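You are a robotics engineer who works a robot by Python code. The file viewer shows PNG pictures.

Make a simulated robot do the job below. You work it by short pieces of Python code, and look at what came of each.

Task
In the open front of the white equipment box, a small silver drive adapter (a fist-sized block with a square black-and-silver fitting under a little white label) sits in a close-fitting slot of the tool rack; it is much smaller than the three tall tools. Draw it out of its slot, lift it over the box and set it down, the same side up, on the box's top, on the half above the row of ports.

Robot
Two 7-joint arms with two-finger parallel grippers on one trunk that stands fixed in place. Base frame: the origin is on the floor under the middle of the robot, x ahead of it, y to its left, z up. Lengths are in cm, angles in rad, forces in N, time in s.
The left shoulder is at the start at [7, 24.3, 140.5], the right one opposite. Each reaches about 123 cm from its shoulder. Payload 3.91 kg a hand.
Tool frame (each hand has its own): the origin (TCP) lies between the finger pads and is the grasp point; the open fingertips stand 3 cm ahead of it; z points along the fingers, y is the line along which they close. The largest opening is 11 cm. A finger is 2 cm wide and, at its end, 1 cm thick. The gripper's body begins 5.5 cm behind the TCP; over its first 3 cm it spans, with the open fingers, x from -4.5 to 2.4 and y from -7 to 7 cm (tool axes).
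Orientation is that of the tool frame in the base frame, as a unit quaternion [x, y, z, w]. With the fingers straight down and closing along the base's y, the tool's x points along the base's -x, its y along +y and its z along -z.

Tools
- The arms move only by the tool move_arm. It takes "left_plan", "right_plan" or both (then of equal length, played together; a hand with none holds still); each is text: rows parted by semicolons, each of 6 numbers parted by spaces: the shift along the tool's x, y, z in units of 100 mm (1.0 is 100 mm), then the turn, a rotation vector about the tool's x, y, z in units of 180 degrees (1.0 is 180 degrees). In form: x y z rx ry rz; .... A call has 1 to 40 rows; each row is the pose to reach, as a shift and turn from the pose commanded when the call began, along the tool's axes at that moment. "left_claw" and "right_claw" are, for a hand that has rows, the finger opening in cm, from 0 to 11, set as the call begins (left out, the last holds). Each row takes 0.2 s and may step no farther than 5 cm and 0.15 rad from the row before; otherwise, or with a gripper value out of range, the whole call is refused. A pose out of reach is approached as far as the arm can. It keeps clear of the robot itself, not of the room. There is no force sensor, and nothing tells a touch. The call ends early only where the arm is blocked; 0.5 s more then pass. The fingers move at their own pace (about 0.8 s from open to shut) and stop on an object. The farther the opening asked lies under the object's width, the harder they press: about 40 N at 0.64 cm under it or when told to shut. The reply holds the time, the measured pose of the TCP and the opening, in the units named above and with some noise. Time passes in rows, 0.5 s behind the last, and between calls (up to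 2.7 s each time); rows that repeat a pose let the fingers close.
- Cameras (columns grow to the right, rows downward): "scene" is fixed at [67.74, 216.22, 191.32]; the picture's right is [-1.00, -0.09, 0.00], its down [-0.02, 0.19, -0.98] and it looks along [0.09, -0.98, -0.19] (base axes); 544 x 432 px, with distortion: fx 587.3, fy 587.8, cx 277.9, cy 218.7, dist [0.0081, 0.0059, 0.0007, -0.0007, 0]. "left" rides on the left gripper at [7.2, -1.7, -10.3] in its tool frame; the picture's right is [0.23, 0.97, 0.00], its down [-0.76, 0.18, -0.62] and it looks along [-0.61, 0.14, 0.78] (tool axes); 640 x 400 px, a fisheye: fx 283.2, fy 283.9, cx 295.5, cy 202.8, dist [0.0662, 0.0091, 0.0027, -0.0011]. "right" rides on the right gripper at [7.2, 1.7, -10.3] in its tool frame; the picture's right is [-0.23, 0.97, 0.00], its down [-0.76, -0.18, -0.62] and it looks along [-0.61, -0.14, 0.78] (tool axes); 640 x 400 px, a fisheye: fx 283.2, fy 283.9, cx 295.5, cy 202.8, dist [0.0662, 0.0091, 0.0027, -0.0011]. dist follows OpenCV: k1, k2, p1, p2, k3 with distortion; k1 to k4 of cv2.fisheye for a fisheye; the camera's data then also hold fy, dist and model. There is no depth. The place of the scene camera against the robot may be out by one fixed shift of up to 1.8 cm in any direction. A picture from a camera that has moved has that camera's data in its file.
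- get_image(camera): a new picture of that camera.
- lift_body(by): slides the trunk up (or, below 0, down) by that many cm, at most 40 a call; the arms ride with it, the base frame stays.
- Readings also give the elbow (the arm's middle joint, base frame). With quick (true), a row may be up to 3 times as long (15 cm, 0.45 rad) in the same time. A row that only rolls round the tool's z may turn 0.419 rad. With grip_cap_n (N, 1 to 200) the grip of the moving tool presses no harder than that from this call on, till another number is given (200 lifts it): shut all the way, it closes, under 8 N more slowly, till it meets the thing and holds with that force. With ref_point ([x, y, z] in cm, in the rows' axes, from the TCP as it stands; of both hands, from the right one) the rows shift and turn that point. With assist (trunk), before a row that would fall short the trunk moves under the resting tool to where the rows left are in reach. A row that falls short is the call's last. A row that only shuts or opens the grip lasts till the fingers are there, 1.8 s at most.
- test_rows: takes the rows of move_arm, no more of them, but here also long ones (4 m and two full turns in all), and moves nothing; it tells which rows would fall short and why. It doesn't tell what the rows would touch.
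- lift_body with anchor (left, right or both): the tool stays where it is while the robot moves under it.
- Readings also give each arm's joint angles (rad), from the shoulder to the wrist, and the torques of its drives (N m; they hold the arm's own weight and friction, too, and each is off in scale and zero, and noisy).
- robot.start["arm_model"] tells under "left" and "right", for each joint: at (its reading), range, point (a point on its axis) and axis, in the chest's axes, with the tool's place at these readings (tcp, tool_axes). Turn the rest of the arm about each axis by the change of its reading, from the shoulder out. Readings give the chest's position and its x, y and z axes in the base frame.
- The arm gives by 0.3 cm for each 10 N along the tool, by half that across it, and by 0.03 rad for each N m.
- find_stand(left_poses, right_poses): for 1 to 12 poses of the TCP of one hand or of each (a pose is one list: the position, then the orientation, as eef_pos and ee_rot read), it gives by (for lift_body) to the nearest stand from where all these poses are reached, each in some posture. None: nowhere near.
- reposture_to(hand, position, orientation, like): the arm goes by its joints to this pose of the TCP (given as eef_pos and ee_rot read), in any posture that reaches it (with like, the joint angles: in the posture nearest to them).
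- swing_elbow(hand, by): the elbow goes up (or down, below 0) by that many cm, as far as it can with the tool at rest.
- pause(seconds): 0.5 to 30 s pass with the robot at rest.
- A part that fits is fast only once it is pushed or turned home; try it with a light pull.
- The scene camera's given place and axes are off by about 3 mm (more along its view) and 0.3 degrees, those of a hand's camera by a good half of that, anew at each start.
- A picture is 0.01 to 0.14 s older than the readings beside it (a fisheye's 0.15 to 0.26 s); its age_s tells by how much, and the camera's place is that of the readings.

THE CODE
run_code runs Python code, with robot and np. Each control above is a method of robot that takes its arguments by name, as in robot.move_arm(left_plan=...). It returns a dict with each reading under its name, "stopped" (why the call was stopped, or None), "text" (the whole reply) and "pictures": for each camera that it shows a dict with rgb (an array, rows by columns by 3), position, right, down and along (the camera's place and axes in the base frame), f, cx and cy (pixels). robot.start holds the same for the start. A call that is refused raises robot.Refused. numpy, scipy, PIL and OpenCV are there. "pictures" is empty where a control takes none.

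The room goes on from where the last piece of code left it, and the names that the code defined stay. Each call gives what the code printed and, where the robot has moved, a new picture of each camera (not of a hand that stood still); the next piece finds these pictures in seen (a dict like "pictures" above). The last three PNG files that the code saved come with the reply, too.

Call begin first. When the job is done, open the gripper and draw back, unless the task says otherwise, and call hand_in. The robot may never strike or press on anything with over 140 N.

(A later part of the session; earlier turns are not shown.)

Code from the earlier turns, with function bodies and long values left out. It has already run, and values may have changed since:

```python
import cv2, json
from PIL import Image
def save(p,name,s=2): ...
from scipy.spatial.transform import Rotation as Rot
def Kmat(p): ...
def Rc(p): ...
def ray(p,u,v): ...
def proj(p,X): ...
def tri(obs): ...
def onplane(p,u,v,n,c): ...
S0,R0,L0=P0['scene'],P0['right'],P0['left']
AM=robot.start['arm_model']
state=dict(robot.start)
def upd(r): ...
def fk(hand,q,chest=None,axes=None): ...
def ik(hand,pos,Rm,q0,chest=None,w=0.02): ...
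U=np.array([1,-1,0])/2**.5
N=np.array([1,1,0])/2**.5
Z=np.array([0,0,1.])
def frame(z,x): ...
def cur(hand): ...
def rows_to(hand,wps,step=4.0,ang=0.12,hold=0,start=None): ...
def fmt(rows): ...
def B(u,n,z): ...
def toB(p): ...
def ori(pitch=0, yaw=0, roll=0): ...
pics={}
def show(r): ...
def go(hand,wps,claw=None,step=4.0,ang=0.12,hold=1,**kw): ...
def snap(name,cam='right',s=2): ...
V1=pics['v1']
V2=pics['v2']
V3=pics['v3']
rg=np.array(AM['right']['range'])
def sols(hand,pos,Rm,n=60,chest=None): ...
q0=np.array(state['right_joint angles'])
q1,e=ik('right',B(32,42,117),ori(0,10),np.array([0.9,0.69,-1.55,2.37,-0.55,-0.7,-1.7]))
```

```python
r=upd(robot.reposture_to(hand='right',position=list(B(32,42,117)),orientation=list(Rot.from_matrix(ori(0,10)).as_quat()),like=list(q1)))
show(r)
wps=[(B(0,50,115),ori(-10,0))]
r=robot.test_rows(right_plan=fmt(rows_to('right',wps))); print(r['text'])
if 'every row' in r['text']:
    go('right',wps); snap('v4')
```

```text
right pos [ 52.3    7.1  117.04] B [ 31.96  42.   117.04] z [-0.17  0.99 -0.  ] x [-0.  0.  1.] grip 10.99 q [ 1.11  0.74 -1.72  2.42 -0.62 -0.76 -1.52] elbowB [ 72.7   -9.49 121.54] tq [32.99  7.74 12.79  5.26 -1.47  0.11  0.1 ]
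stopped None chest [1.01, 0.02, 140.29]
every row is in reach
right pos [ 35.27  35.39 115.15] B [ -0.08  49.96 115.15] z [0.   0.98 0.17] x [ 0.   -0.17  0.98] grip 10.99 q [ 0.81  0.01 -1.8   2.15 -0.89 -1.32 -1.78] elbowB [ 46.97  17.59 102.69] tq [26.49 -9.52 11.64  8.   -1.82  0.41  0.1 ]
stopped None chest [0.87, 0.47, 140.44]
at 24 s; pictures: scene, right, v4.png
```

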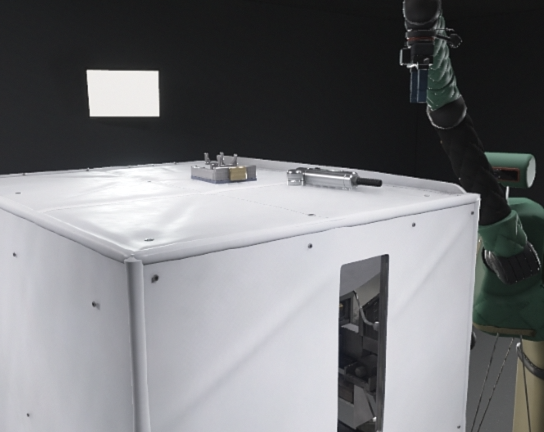

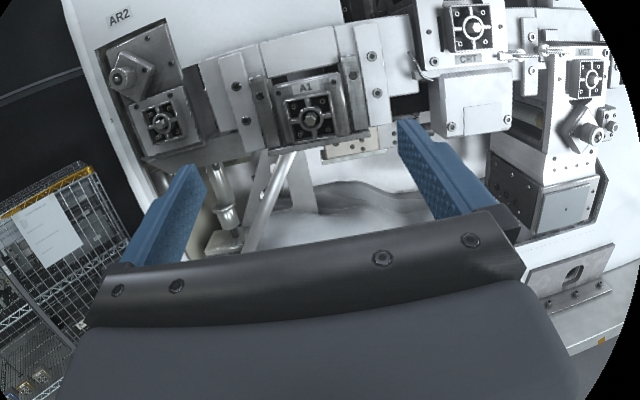

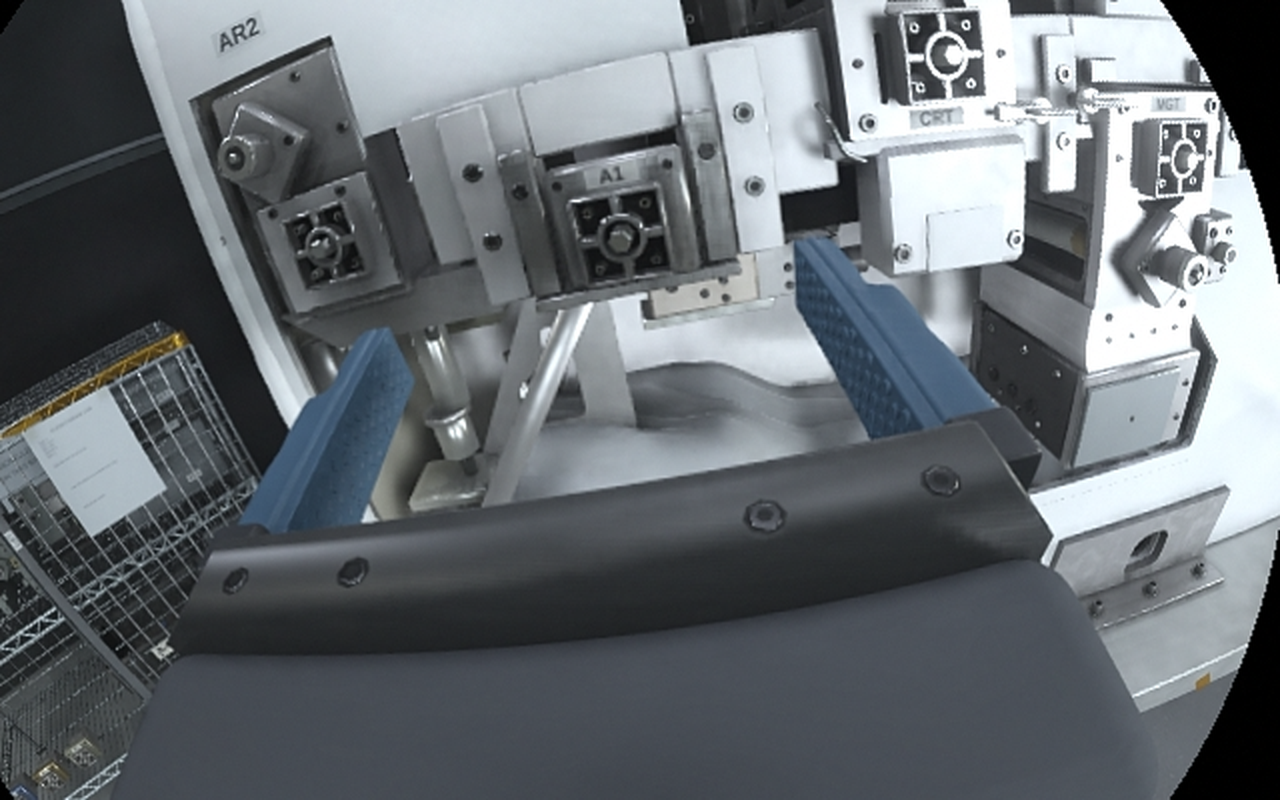

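```python
V4=pics['v4']
X,e=tri([(V3,150,108),(V4,310,119)]);print(toB(X),e)
X,e=tri([(V3,147,87),(V4,306,87.5)]);print('label',toB(X),e)
def rect(p,center,half=10,size=800,name=None,grid=False):
    # virtual pinhole view aimed at center, upright
    o=np.array(p['position']); d=center-o; L=np.linalg.norm(d); d=d/L
    r=np.cross(d,Z); r/=np.linalg.norm(r); dn=np.cross(d,r)
    f=size/2/(half/L)
    vv=dict(position=o,right=r,down=dn,along=d,f=f,fy=f,cx=(size-1)/2,cy=(size-1)/2,dist=np.zeros(5),model='radial')
    uu,v_=np.meshgrid(np.arange(size),np.arange(size))
    D=d+((uu-vv['cx'])/f)[...,None]*r+((v_-vv['cy'])/f)[...,None]*dn
    m=proj(p,o+D.reshape(-1,3)).reshape(size,size,2).astype(np.float32)
    vv['rgb']=cv2.remap(p['rgb'],m[...,0],m[...,1],cv2.INTER_CUBIC)
    if name: Image.fromarray(vv['rgb']).save(name+'.png'); pics[name]=vv
    return vv
C=B(0,72,115)
go('right',[(B(0,60,115),ori(0,0))]); p=snap('v5')
go('right',[(B(0,60,123),ori(15,0))]); p=snap('v6')
go('right',[(B(8,60,116),ori(0,25))]); p=snap('v7')
for n in('v5','v6','v7'): rect(pics[n],C,10,900,'r'+n)
```

```text
[  0.58  69.39 114.16] [0.15895821062659007, 0.1589582106266079]
label [  0.87  70.56 117.42] [0.09795826302394658, 0.09795826302393741]
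right pos [ 42.43  42.48 115.02] B [ -0.04  60.04 115.02] z [-0.01  1.    0.  ] x [ 0. -0.  1.] grip 10.99 q [ 0.87 -0.07 -1.68  2.01 -0.59 -1.25 -1.82] elbowB [ 45.43  22.13 105.75] tq [ 30.68 -12.54  13.64   6.4   -1.7    0.44   0.14]
stopped None chest [0.92, 0.51, 140.48]
right pos [ 42.26  42.33 122.86] B [ -0.05  59.81 122.86] z [ 0.    0.97 -0.26] x [-0.    0.26  0.97] grip 10.99 q [ 0.95 -0.15 -1.52  2.09 -0.17 -1.47 -2.03] elbowB [ 44.25  26.79 109.98] tq [ 31.26 -12.68  13.7    4.15  -1.74   0.66   0.1 ]
stopped None chest [0.87, 0.6, 140.39]
right pos [ 48.33  36.83 115.93] B [  8.13  60.22 115.93] z [-0.43  0.9  -0.  ] x [0. 0. 1.] grip 10.99 q [ 0.94  0.17 -1.56  2.06 -0.33 -0.63 -1.91] elbowB [ 56.94  14.64 108.72] tq [35.35 -4.9  14.94  5.85 -1.43  0.52  0.15]
stopped None chest [1.06, 0.37, 140.42]
at 29 s; pictures: scene, right, rv5.png, rv6.png, rv7.png
```

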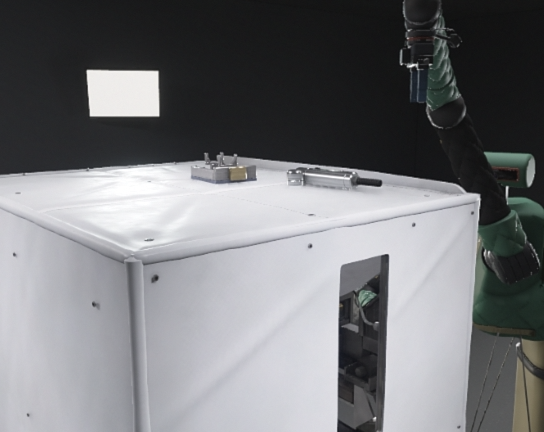

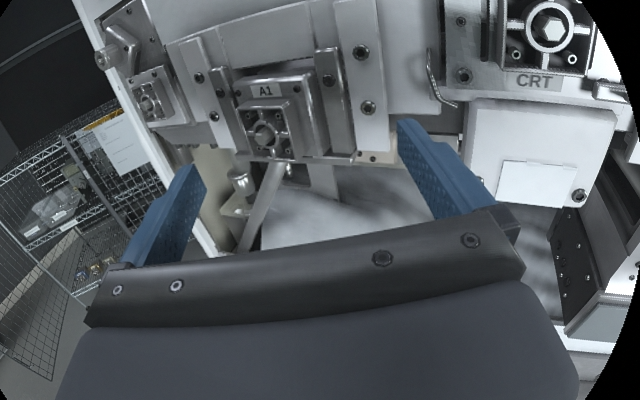

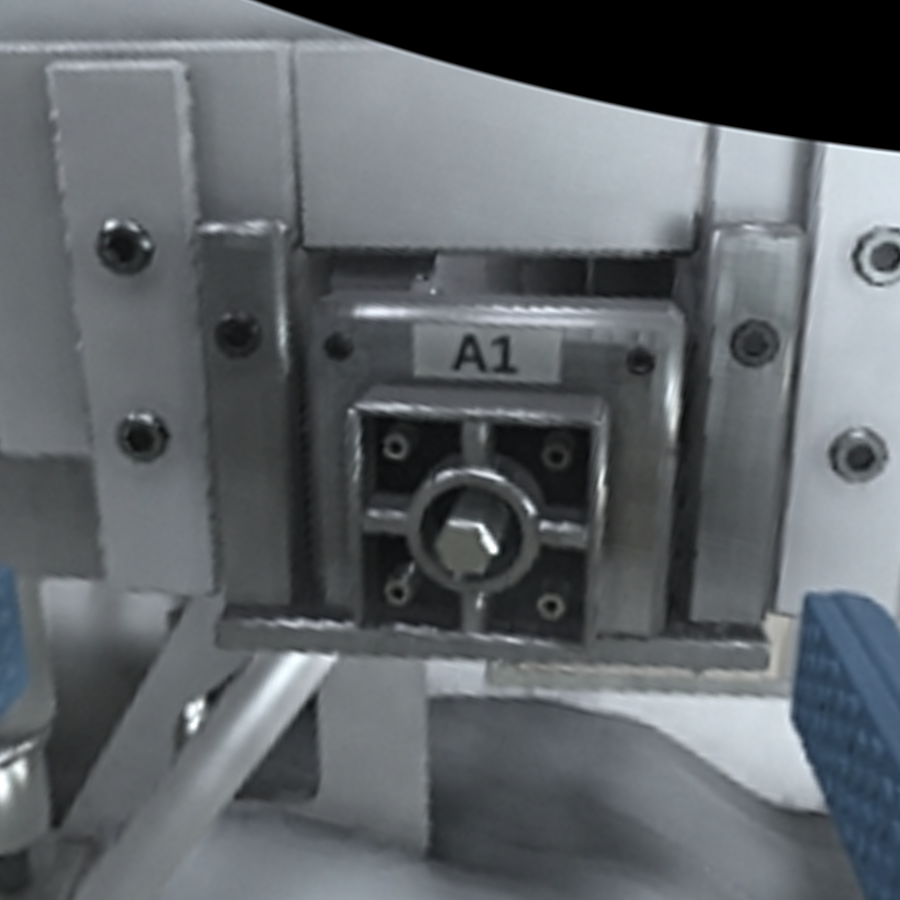

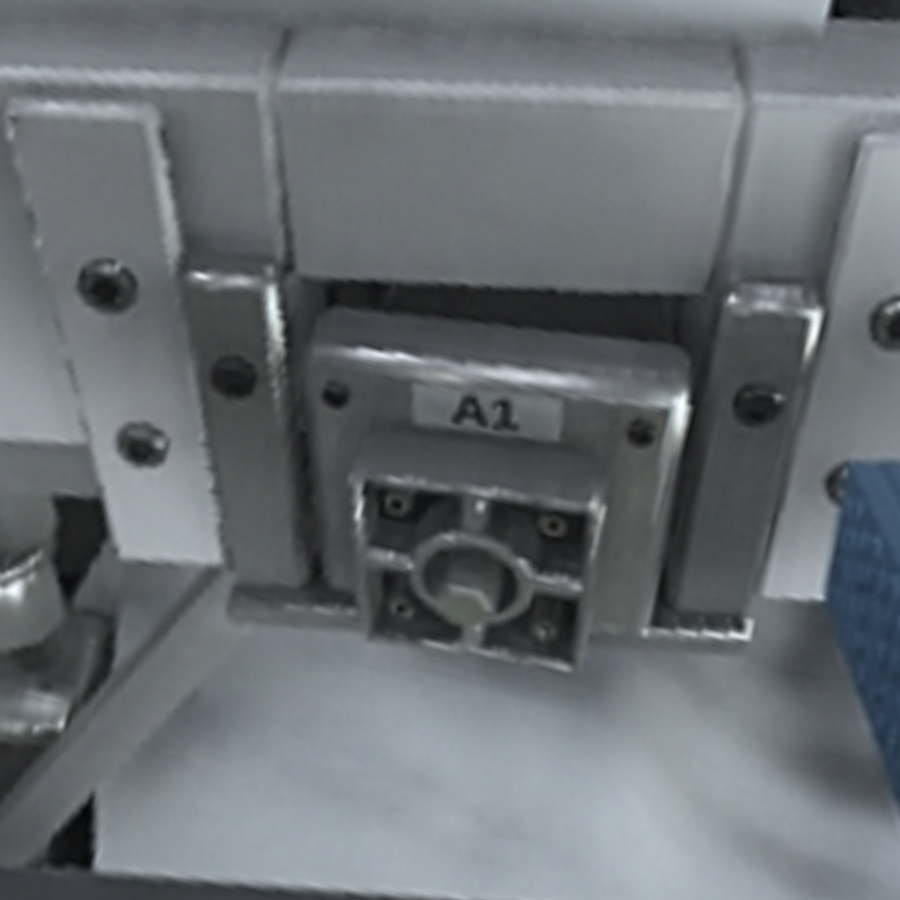

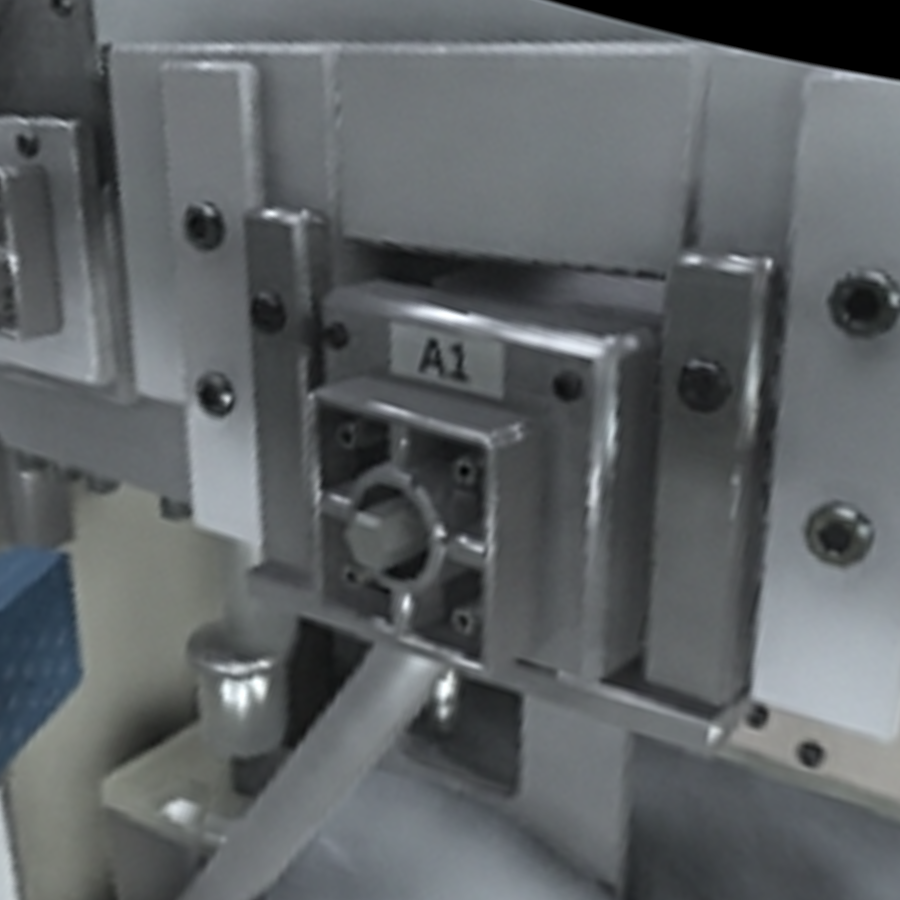

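```python
a,b,c=pics['rv5'],pics['rv6'],pics['rv7']
pts={
'holeL':[(a,339,347),(b,336,394),(c,336,335)],
'holeR':[(a,642,359),(b,642,432),(c,568,385)],
'fitTL':[(a,352,408),(b,355,477),(c,314,396)],
'fitTR':[(a,603,418),(b,602,503),(c,494,440)],
'fitBL':[(a,358,630),(b,366,637),(c,321,607)],
'fitBR':[(a,590,648),(b,577,670),(c,487,672)],
'sTL':[(a,396,445),(b,397,504),(c,348,435)],
'sTR':[(a,557,456),(b,552,525),(c,464,470)],
'sBL':[(a,398,591),(b,403,608),(c,353,577)],
'sBR':[(a,551,604),(b,543,629),(c,463,620)],
'hex':[(a,467,548),(b,467,606),(c,368,546)],
'railL':[(a,238,334),(b,233,377),(c,268,312)],
'railR':[(a,754,344),(b,759,404),(c,704,385)],
'wL1':[(a,125,246),(b,108,286),(c,203,226)],
'wL2':[(a,143,436),(b,142,444),(c,215,394)],
'wR1':[(a,884,256),(b,897,323),(c,865,301)],
'wR2':[(a,858,455),(c,840,534)],
'ledgeR':[(a,767,642),(b,750,628),(c,717,732)],
'ledgeL':[(a,219,622),(b,229,607),(c,250,577)],
'plateTR':[(a,677,317),(b,683,397),(c,606,350)],
'plateBR':[(a,660,637),(b,648,632),(c,592,678)],
'lintelL':[(a,303,246),(b,297,275)],
'lintelR':[(a,697,251),(b,708,293)],
}
G={}
for k,v in pts.items():
    X,e=tri(v); G[k]=X; print(k,toB(X),np.array(e))
```

```text
holeL [ -2.15  70.68 117.54] [0.03 0.08 0.07]
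holeR [  3.94  70.02 117.53] [0.06 0.09 0.07]
fitTL [ -1.63  69.28 116.61] [0.08 0.09 0.08]
fitTR [  3.18  68.78 116.69] [0.06 0.05 0.03]
fitBL [ -1.64  69.28 111.79] [0.09 0.08 0.06]
fitBR [  3.09  68.67 111.94] [0.07 0.12 0.09]
sTL [ -0.81  69.36 115.87] [0.06 0.09 0.08]
sTR [  2.32  69.03 115.84] [0.05 0.08 0.06]
sBL [ -0.81  69.42 112.67] [0.08 0.07 0.06]
sBR [  2.3   69.06 112.68] [0.06 0.08 0.05]
hex [  0.68  68.16 114.22] [0.07 0.05 0.04]
railL [ -4.26  70.8  117.75] [0.03 0.09 0.09]
railR [  6.24  70.87 117.69] [0.06 0.08 0.07]
wL1 [ -6.68  71.3  119.46] [0.04 0.07 0.07]
wL2 [ -6.71  71.36 115.32] [0.03 0.07 0.07]
wR1 [  8.69  71.47 119.37] [0.05 0.12 0.1 ]
wR2 [  8.74  71.7  115.18] [0.02 0.02]
ledgeR [  7.09  70.84 111.04] [0.11 0.02 0.1 ]
ledgeL [ -5.03  70.5  111.18] [0.11 0.13 0.09]
plateTR [  4.61  70.18 118.3 ] [0.11 0.08 0.07]
plateBR [  4.66  70.12 111.57] [0.04 0.06 0.09]
lintelL [ -3.06  71.88 119.46] [0.02 0.02]
lintelR [  5.08  71.95 119.43] [0.01 0.01]
at 29 s; pictures: none, as the robot has not moved
```

```python
def show(r,hands=('right',)):
    for h in hands:
        p,R=cur(h); print(h,'B',toB(p),'z',toB(R[:,2]),'x',toB(R[:,0]),'grip',state[h+'_grip_width'],'q',np.array(state[h+'_joint angles']),'elbowB',toB(state[h+'_elbow']),'tq',np.array(state[h+'_joint torques']))
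    print('stopped',r.get('stopped'),'chest',state['chest position'])
def go(hand,wps,claw=None,step=4.0,ang=0.12,hold=1,start=None,**kw):
    rows=rows_to(hand,wps,step,ang,hold,start)
    a={hand+'_plan':fmt(rows)}
    if claw is not None: a[hand+'_claw']=claw
    r=upd(robot.move_arm(**a,**kw)); show(r,(hand,))
    if r['stopped']: print(r['text'])
    return r
pL,RL=cur('left'); print(toB(pL))
zL=-Z*np.cos(np.radians(30))+U*np.sin(np.radians(30))
for wps in ([(B(0,85,200),frame(zL,-U))],[(B(0,85,200),frame(zL,-U-0.5*N))]):
    r=robot.test_rows(left_plan=fmt(rows_to('left',wps))); print(r['text'])
    q,e=ik('left',*wps[-1],np.array(state['left_joint angles'])); print(q,e,toB(fk('left',q)[2]))
```

```text
[-15.17  81.37 193.6 ]
every row is in reach
[2.84 0.14 2.21 0.8  0.76 2.01 1.76] 3.2694835832584666e-05 [[ -6.1   16.02 140.48]
 [-12.22  22.14 140.48]
 [-10.52  27.11 155.84]
 [ -7.22  42.2  190.59]
 [ -7.43  54.81 201.08]
 [ -9.5   85.01 216.46]
 [ -6.75  85.01 211.7 ]]
every row is in reach
[2.84 0.14 2.21 0.8  0.76 2.01 2.29] 4.8627916140124504e-05 [[ -6.1   16.02 140.48]
 [-12.22  22.14 140.48]
 [-10.52  27.11 155.84]
 [ -7.22  42.2  190.59]
 [ -7.43  54.81 201.08]
 [ -9.5   85.01 216.46]
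 [ -6.75  85.01 211.69]]
at 29 s; pictures: scene
```

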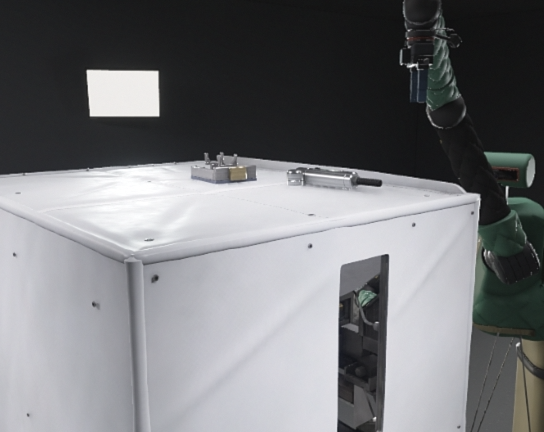

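```python
go('left',[(B(0,85,200),frame(zL,-U))]); T1=snap('t1','left')
Image.fromarray(T1['rgb'][::-1,::-1]).resize((1280,800),Image.LANCZOS).save('t1f.png')
```

```text
left B [ -0.09  84.65 200.21] z [ 0.5   0.   -0.87] x [-0.87 -0.   -0.5 ] grip 10.99 q [2.87 0.12 2.19 0.83 0.76 2.01 1.75] elbowB [ -6.96  40.39 191.47] tq [ 24.98 -17.01  -3.35 -11.46   0.41  -0.13   0.  ]
stopped None chest [0.99, 0.4, 140.6]
at 33 s; pictures: scene, right, left, t1.png, t1f.png
```

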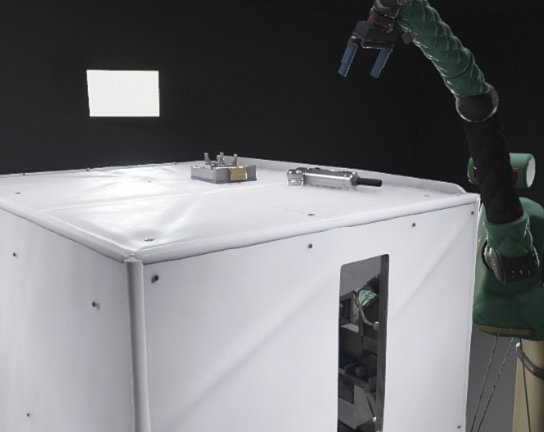

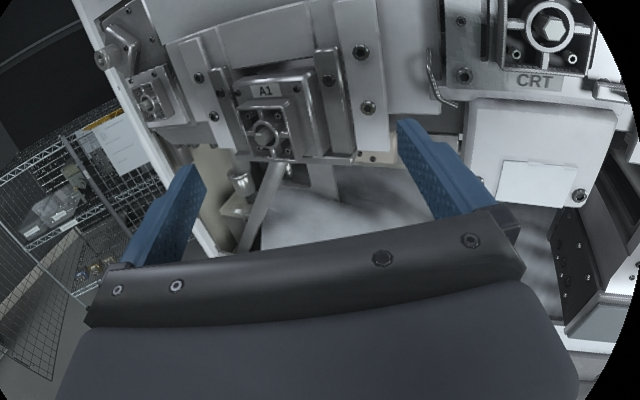

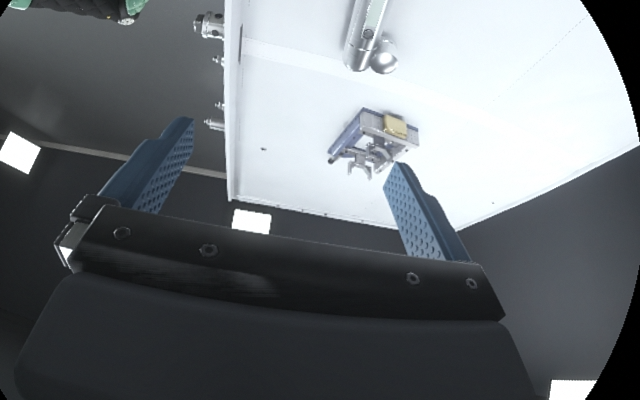

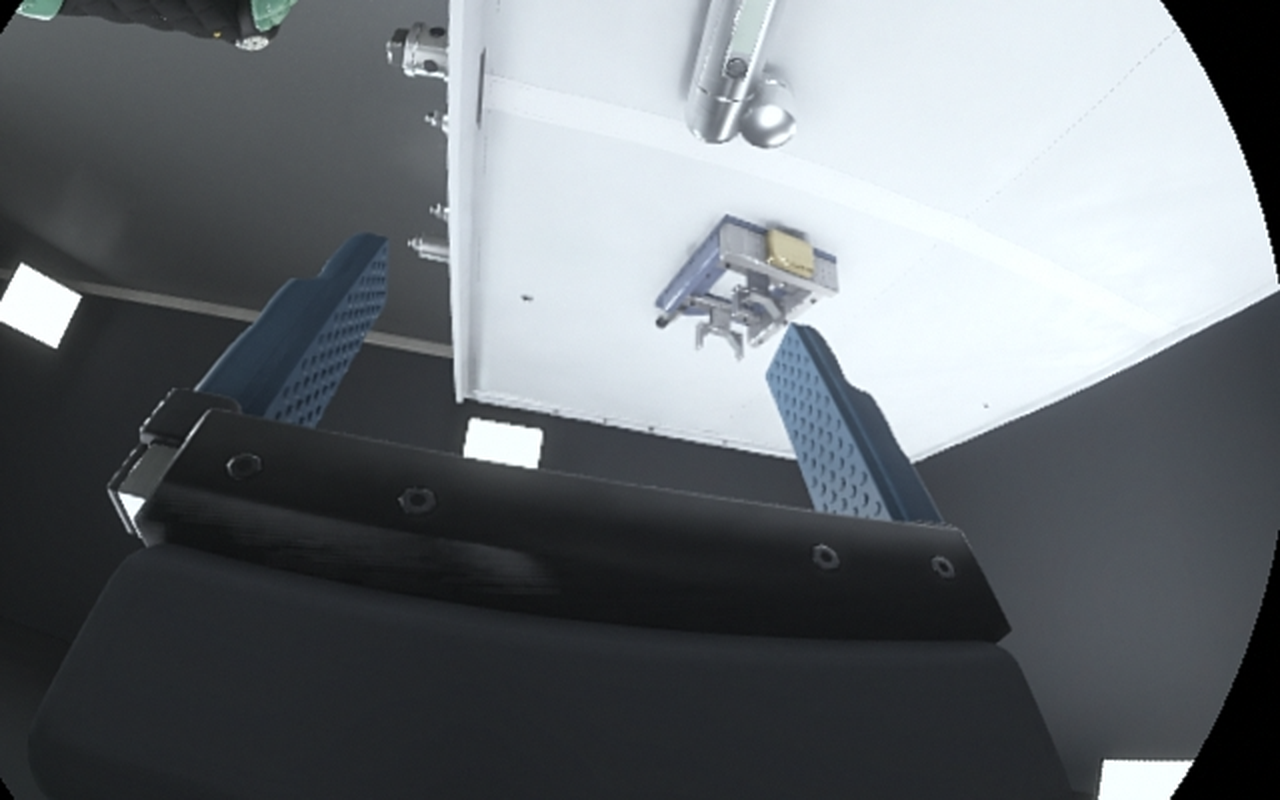

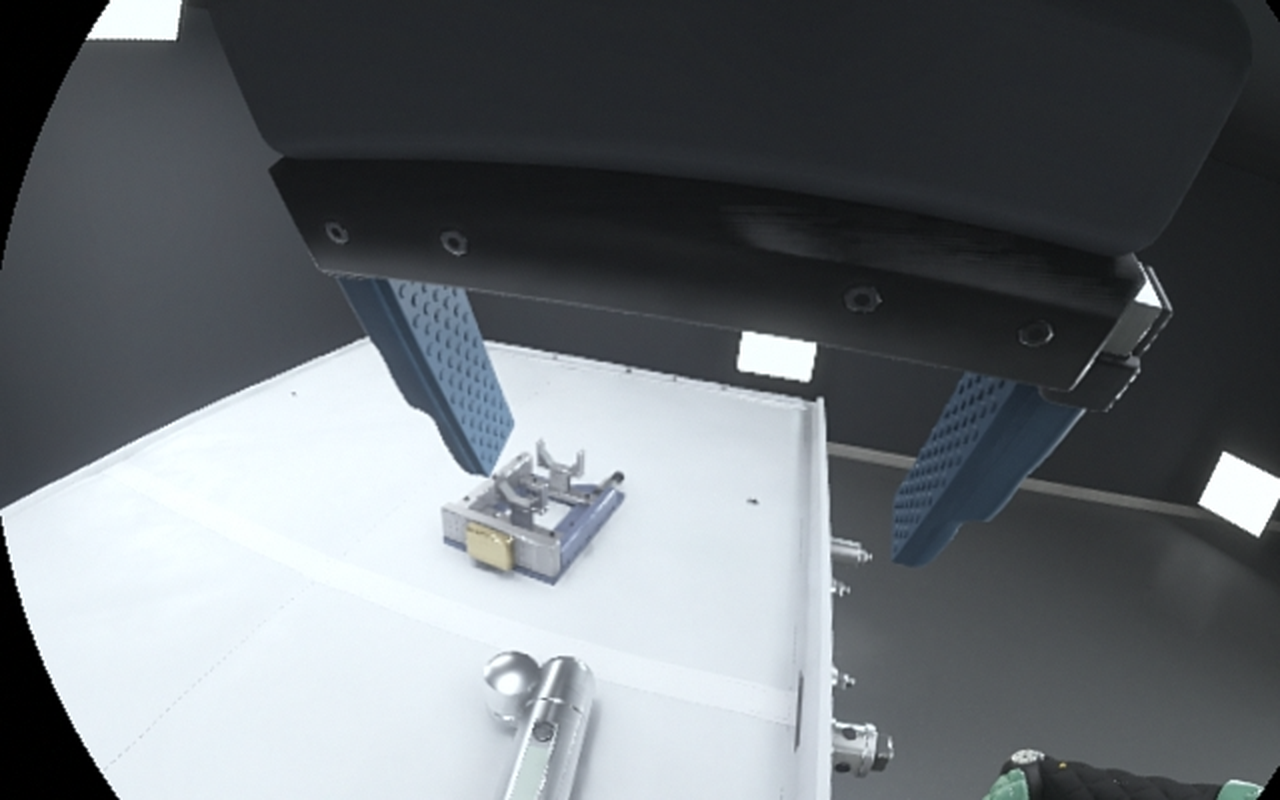

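```python
def planview(p,z,u0=-35,u1=85,n0=60,n1=170,s=8,name=None):
    uu,nn=np.meshgrid(np.arange(u0,u1,1/s),np.arange(n1,n0,-1/s))
    X=uu[...,None]*U+nn[...,None]*N+z*Z
    m=proj(p,X.reshape(-1,3)).reshape(*uu.shape,2).astype(np.float32)
    im=cv2.remap(p['rgb'],m[...,0],m[...,1],cv2.INTER_CUBIC)
    for u in range(int(np.ceil(u0/10))*10,u1,10):
        x=int((u-u0)*s); cv2.line(im,(x,0),(x,im.shape[0]),(255,120,0),1); cv2.putText(im,str(u),(x+2,im.shape[0]-4),0,0.45,(255,0,0),1)
    for n in range(int(np.ceil(n0/10))*10,n1,10):
        y=int((n1-n)*s); cv2.line(im,(0,y),(im.shape[1],y),(255,120,0),1); cv2.putText(im,str(n),(2,y-2),0,0.45,(255,0,0),1)
    if name: Image.fromarray(im).save(name+'.png')
    return im
planview(T1,170,name='plan1');
for nm,o in dict(hole=[(T1,263.5,149),(S0,258,165)],hole2=[(T1,493,203),(S0,18,193)],rimend=[(T1,229.5,201),(S0,238,157.5)],fixc=[(T1,363,108),(S0,256,180)],fixc2=[(T1,419,129),(S0,216,183)]).items():
    X,e=tri(o); print(nm,toB(X),e)
print(toB(onplane(T1,263.5,149,Z,170)),proj(S0,onplane(T1,263.5,149,Z,170)))
# front rim height from scene camera assuming n=74
for uv in[(455,183),(400,175),(300,164),(240,157)]:
    print(toB(onplane(S0,*uv,N,74.5)))
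for uv in[(226,10),(226,100),(229,195),(243,10),(241,100),(238,195)]:
    print(uv,toB(onplane(T1,*uv,Z,173)),toB(onplane(T1,*uv,Z,170)))
```

```text
hole [ 44.7   83.52 171.88] [0.9771447853981697, 0.9771447853981134]
hole2 [ 48.94 156.92 169.11] [0.8329031363974037, 0.8329031363974603]
rimend [ 69.47  75.22 174.26] [1.5140838791762716, 1.5140838791762798]
fixc [ 25.48  99.44 170.34] [0.673201367351523, 0.6732013673515956]
fixc2 [ 26.71 112.18 170.31] [0.743219076886369, 0.7432190768863928]
[ 46.1   83.04 170.  ] [[258.52 172.59]]
[-22.05  74.5  172.64]
[ -4.95  74.5  173.11]
[ 35.36  74.5  173.07]
[ 67.94  74.5  173.19]
(226, 10) [  9.82  74.82 173.  ] [ 11.78  74.04 170.  ]
(226, 100) [ 27.56  74.95 173.  ] [ 31.16  74.18 170.  ]
(229, 195) [ 71.75  75.04 173.  ] [ 79.43  74.28 170.  ]
(243, 10) [  9.4   76.99 173.  ] [ 11.33  76.41 170.  ]
(241, 100) [ 26.83  77.61 173.  ] [ 30.36  77.08 170.  ]
(238, 195) [ 70.36  77.9  173.  ] [ 77.9   77.41 170.  ]
at 33 s; pictures: plan1.png
```

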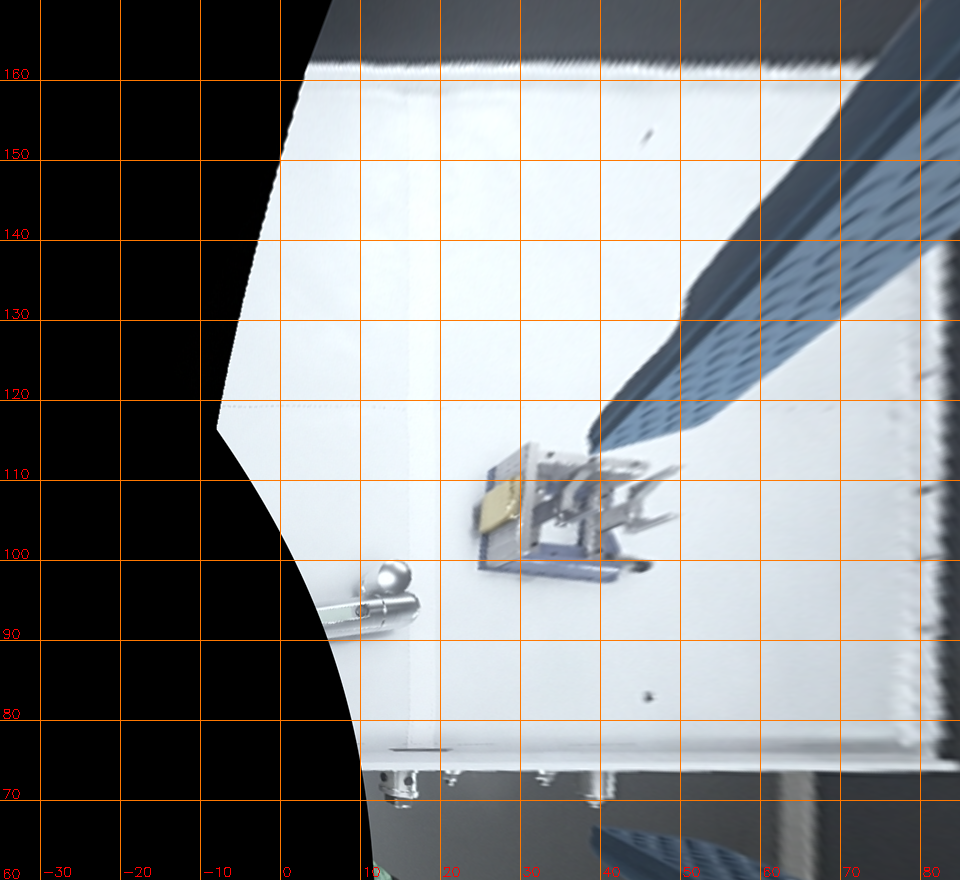

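```python
yaw=np.radians(6.0); an=np.sin(yaw)*U+np.cos(yaw)*N; au=np.cos(yaw)*U-np.sin(yaw)*N
F=np.mean([G[k] for k in('fitTL','fitTR','fitBL','fitBR')],0); print('fit centre',toB(F))
def toA(X): d=np.array(X)-F; return np.stack([d@au,d@an,d[...,2]],-1)
for k in G: print(k,toA(G[k]))
print('junction',toA(onplane(c,546,410,Z,116.65)),toA(onplane(b,365,437,Z,116.65)),toA(onplane(b,600,455,Z,116.65)))
print('plate back',toA(onplane(b,325,310,Z,118.5)),toA(onplane(b,688,350,Z,118.5)),toA(onplane(c,655,328,Z,118.5)),toA(onplane(c,375,282,Z,118.5)))
Rg=ori(25,-6)
go('right',[(B(2,58,119),ori(10,5)),(F-an*4-Rg[:,2]*3+Z*0.5,Rg)],claw=6.6)
p=snap('v8')
def overlay(p,X,name,s=3,crop=None,lines=()):
    im=cv2.resize(p['rgb'],None,fx=s,fy=s,interpolation=cv2.INTER_CUBIC)
    uv=(proj(p,X)+0.5)*s-0.5
    for q in uv: cv2.circle(im,(int(round(q[0])),int(round(q[1]))),3,(255,0,0),-1)
    if crop: im=im[crop[1]*s:crop[3]*s,crop[0]*s:crop[2]*s]
    Image.fromarray(im).save(name+'.png')
pt,Rt=cur('right'); w=state['right_grip_width']/2
tips=[pt+Rt@np.array([x,y,3]) for x in(-1,1) for y in(-w,w)]
overlay(p,np.array(tips+list(G.values())),'ov',4,(170,0,470,260))
```

```text
fit centre [  0.75  69.   114.26]
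holeL [-3.06  1.36  3.28]
holeR [3.07 1.34 3.28]
fitTL [-2.4   0.03  2.35]
fitTR [2.43 0.03 2.43]
fitBL [-2.41  0.03 -2.46]
fitBR [ 2.37 -0.09 -2.32]
sTL [-1.59  0.19  1.61]
sTR [1.56 0.19 1.58]
sBL [-1.59  0.25 -1.58]
sBR [ 1.53  0.22 -1.57]
hex [ 0.02 -0.84 -0.03]
railL [-5.17  1.26  3.5 ]
railR [5.26 2.43 3.44]
wL1 [-7.63  1.5   5.2 ]
wL2 [-7.66  1.56  1.06]
wR1 [7.64 3.28 5.12]
wR2 [7.66 3.52 0.92]
ledgeR [ 6.11  2.49 -3.21]
ledgeL [-5.91  0.88 -3.08]
plateTR [3.72 1.58 4.04]
plateBR [ 3.77  1.52 -2.68]
lintelL [-4.09  2.46  5.2 ]
lintelR [4.   3.39 5.17]
junction [1.99 2.28 2.39] [-2.46  1.07  2.39] [2.29 1.41 2.39]
plate back [-3.63  2.73  4.24] [3.74 2.72 4.24] [4.01 2.87 4.24] [-3.2   2.83  4.24]
right B [  0.11  62.44 116.07] z [ 0.1   0.9  -0.42] x [0.04 0.42 0.91] grip 6.62 q [ 0.86 -0.18 -1.51  1.98 -0.12 -1.54 -2.05] elbowB [ 41.02  25.66 106.15] tq [ 30.51 -15.56  13.04   5.43  -1.74   0.59   0.14]
stopped None chest [0.92, 0.6, 140.41]
at 35 s; pictures: scene, right, v8.png, ov.png
```

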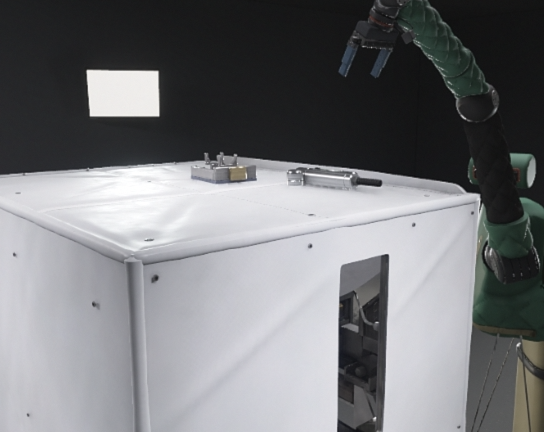

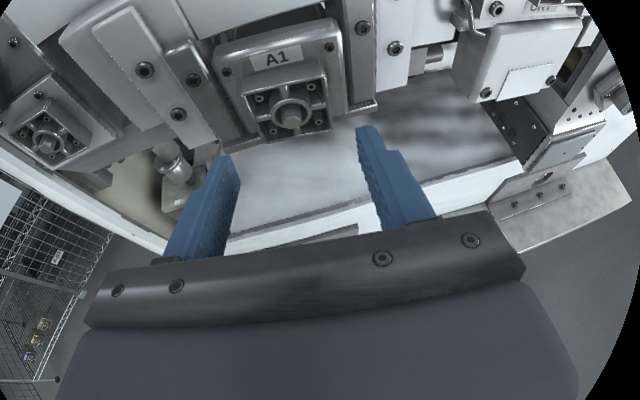

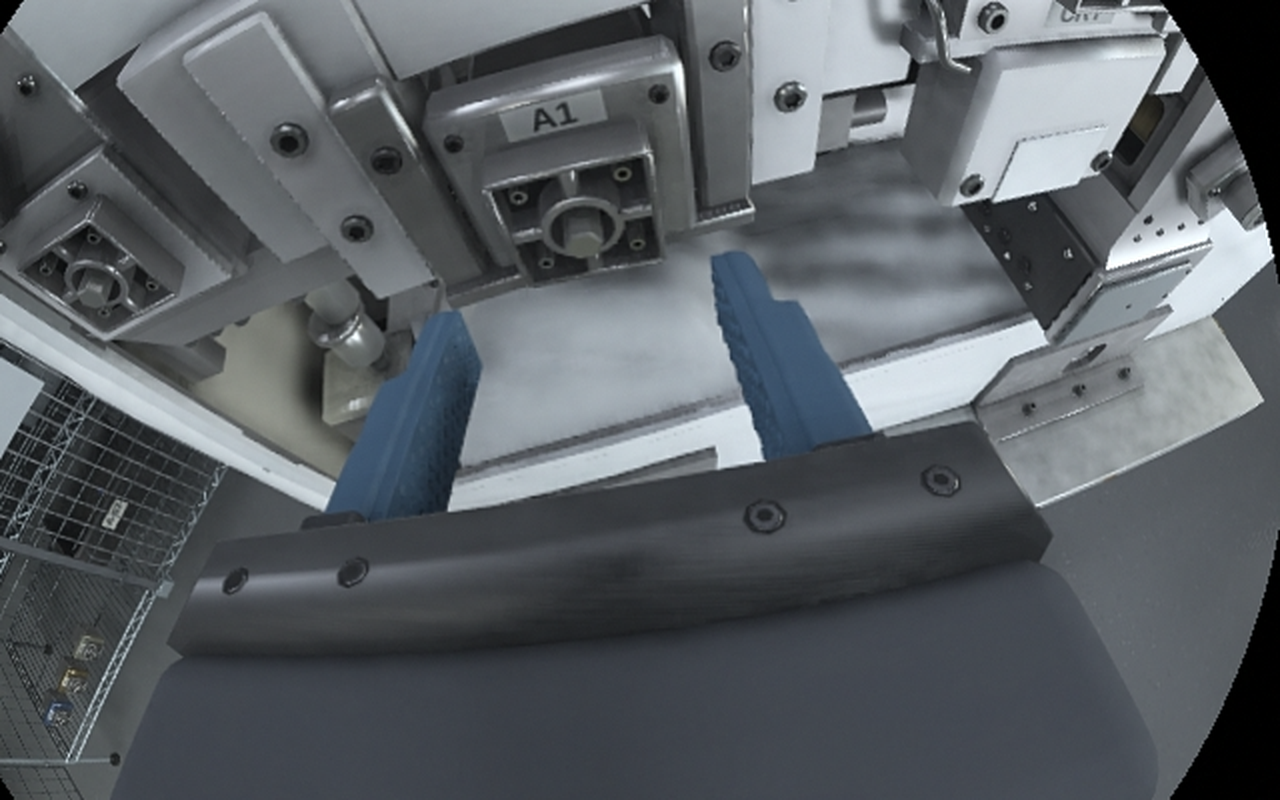

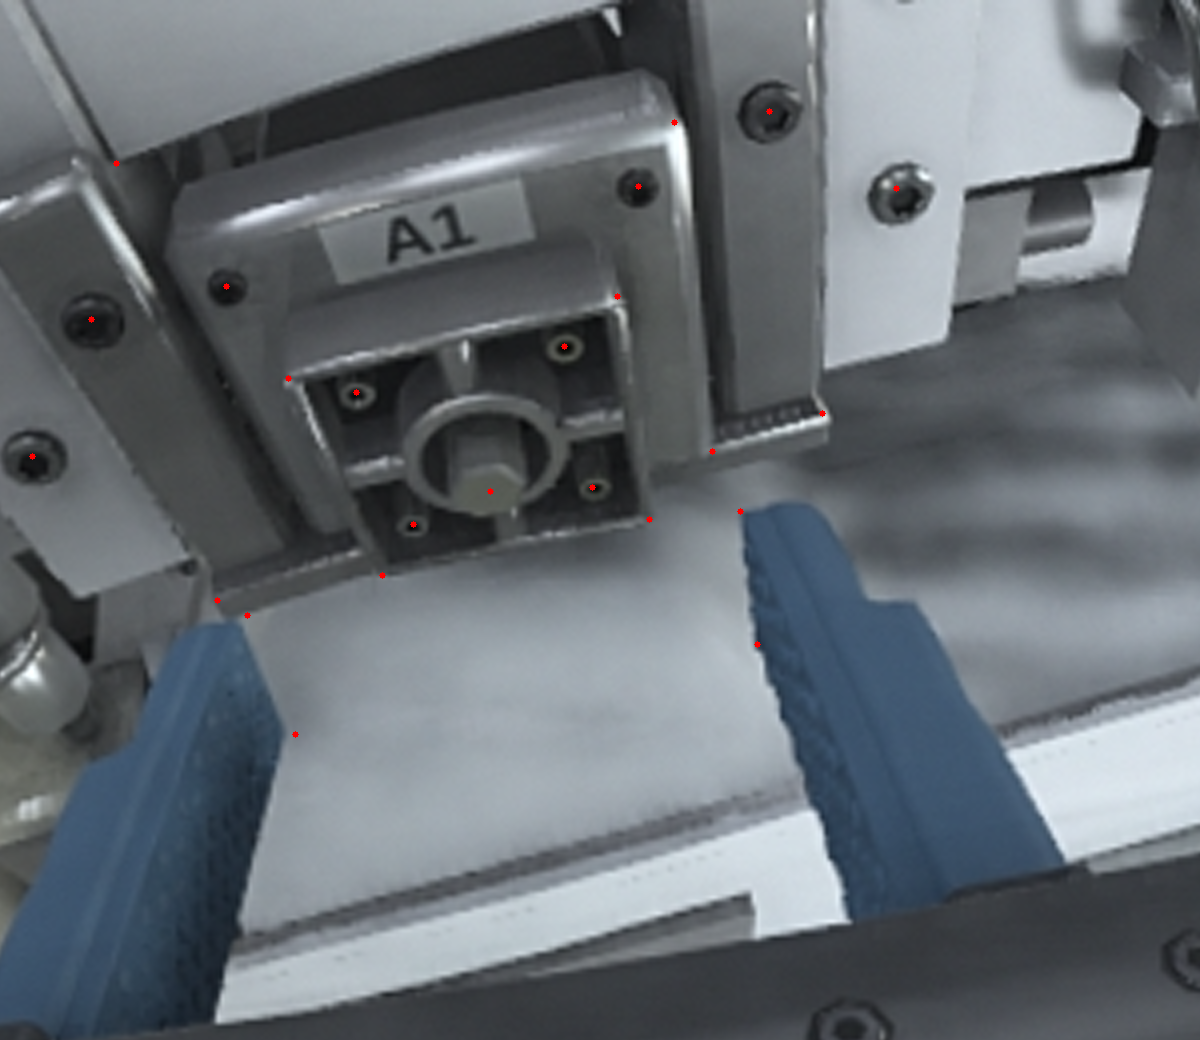

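```python
Pg=F+an*0.88+Z*0.4-Rg[:,2]*3
go('right',[(Pg-an*1.5,Rg)],step=1.0,hold=2)
go('right',[(Pg,Rg)],step=0.4,hold=2)
p=snap('v9')
pt,Rt=cur('right'); w=state['right_grip_width']/2
print('err',toB(pt-Pg))
tips=[pt+Rt@np.array([x,y,3]) for x in(-1,1) for y in(-w,w)]
print(toA(np.array(tips)))
overlay(p,np.array(tips+list(G.values())),'ov',4,(150,0,450,260))
```

```text
right B [  0.32  65.65 115.78] z [ 0.1   0.9  -0.42] x [0.04 0.42 0.91] grip 6.62 q [ 0.88 -0.2  -1.5   1.91 -0.1  -1.49 -2.05] elbowB [ 40.4   26.66 107.27] tq [ 30.92 -15.23  13.6    6.21  -1.73   0.57   0.09]
stopped None chest [0.95, 0.59, 140.43]
right B [  0.5   67.28 115.94] z [ 0.1   0.9  -0.42] x [0.04 0.42 0.91] grip 6.62 q [ 0.89 -0.21 -1.49  1.88 -0.09 -1.47 -2.05] elbowB [ 40.3   27.08 107.69] tq [ 32.02 -15.91  13.8    5.57  -1.58   0.47   0.06]
stopped None chest [0.95, 0.58, 140.43]
err [-0.06  0.11  0.02]
[[-3.37  0.56 -0.49]
 [ 3.25  0.56 -0.49]
 [-3.37  1.41  1.32]
 [ 3.25  1.4   1.33]]
at 39 s; pictures: scene, right, v9.png, ov.png
```

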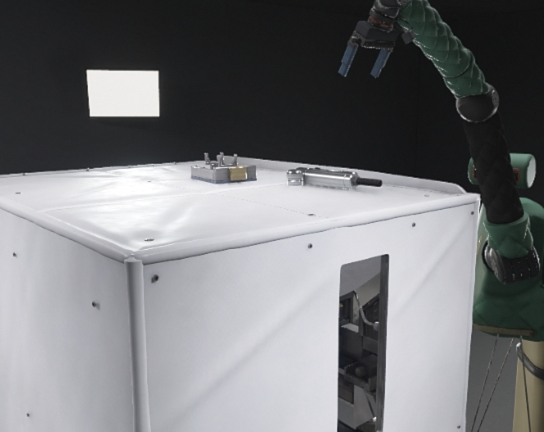

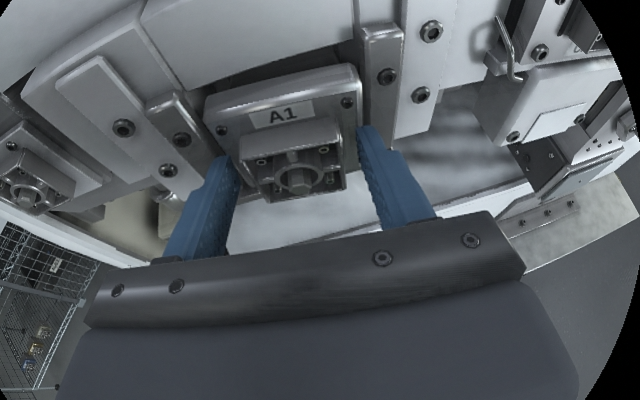

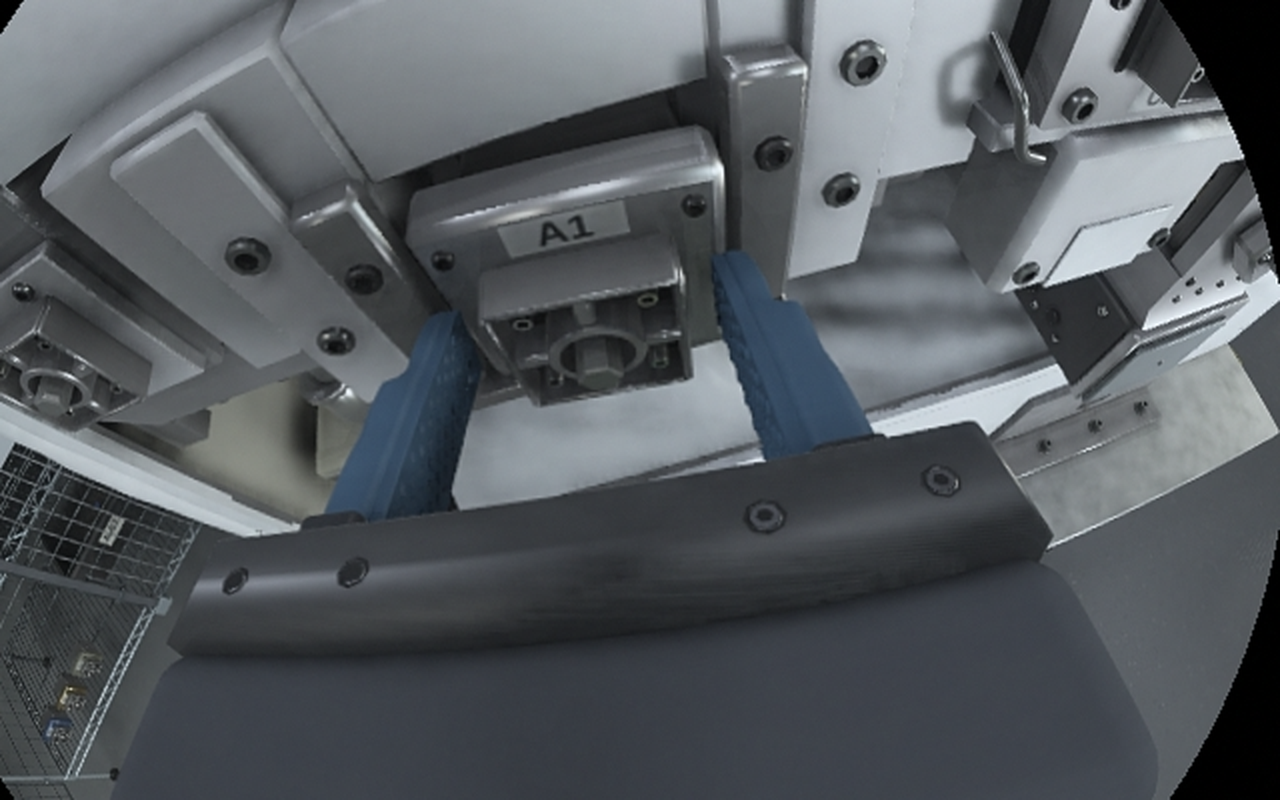

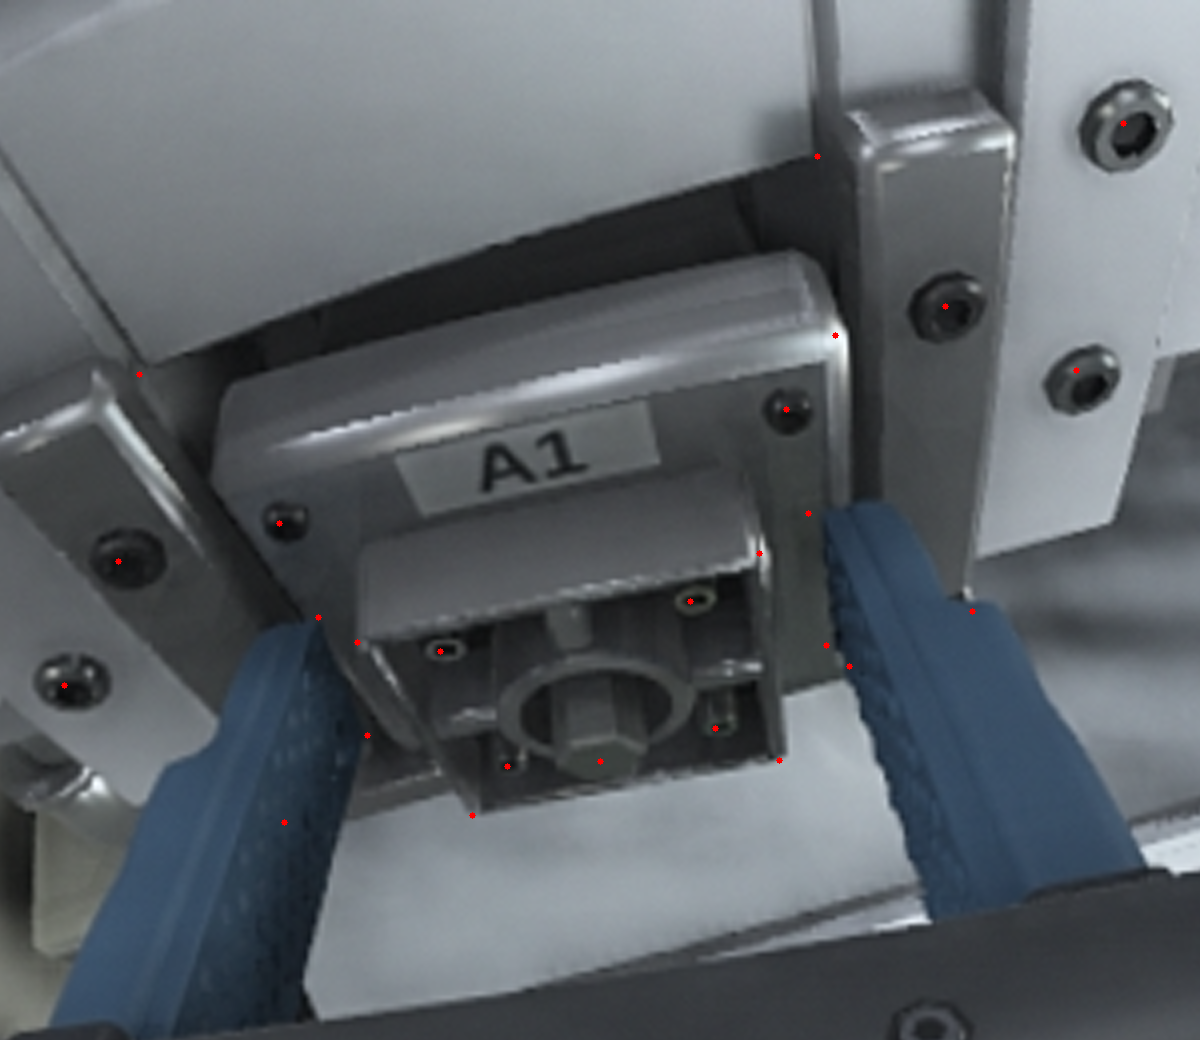

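```python
r=upd(robot.move_arm(right_plan='0 0 0 0 0 0;0 0 0 0 0 0;0 0 0 0 0 0',right_claw=0,grip_cap_n=15)); show(r)
r=upd(robot.move_arm(right_plan='0 0 0 0 0 0;0 0 0 0 0 0;0 0 0 0 0 0',right_claw=0,grip_cap_n=200)); show(r)
p=snap('v10')
pt,Rt=cur('right'); w=state['right_grip_width']/2
tips=[pt+Rt@np.array([x,y,3]) for x in(-1,1) for y in(-w,w)]
print(toA(np.array(tips)),w*2)
overlay(p,np.array(tips+list(G.values())),'ov',4,(150,0,450,260))
```

```text
right B [  0.69  67.17 115.87] z [ 0.09  0.9  -0.43] x [0.05 0.42 0.9 ] grip 5.07 q [ 0.89 -0.21 -1.48  1.88 -0.09 -1.46 -2.05] elbowB [ 40.33  26.91 107.89] tq [ 33.21 -16.32  14.96   6.08  -1.99   0.62   0.1 ]
stopped None chest [0.95, 0.58, 140.43]
right B [  0.69  67.19 115.87] z [ 0.09  0.9  -0.43] x [0.05 0.42 0.91] grip 5.03 q [ 0.89 -0.21 -1.49  1.88 -0.09 -1.46 -2.05] elbowB [ 40.47  26.88 107.72] tq [ 33.37 -16.13  14.97   5.83  -2.11   0.72   0.11]
stopped None chest [0.95, 0.58, 140.43]
[[-2.39  0.48 -0.56]
 [ 2.64  0.48 -0.57]
 [-2.38  1.33  1.25]
 [ 2.65  1.33  1.24]] 5.03
at 42 s; pictures: scene, right, v10.png, ov.png
```

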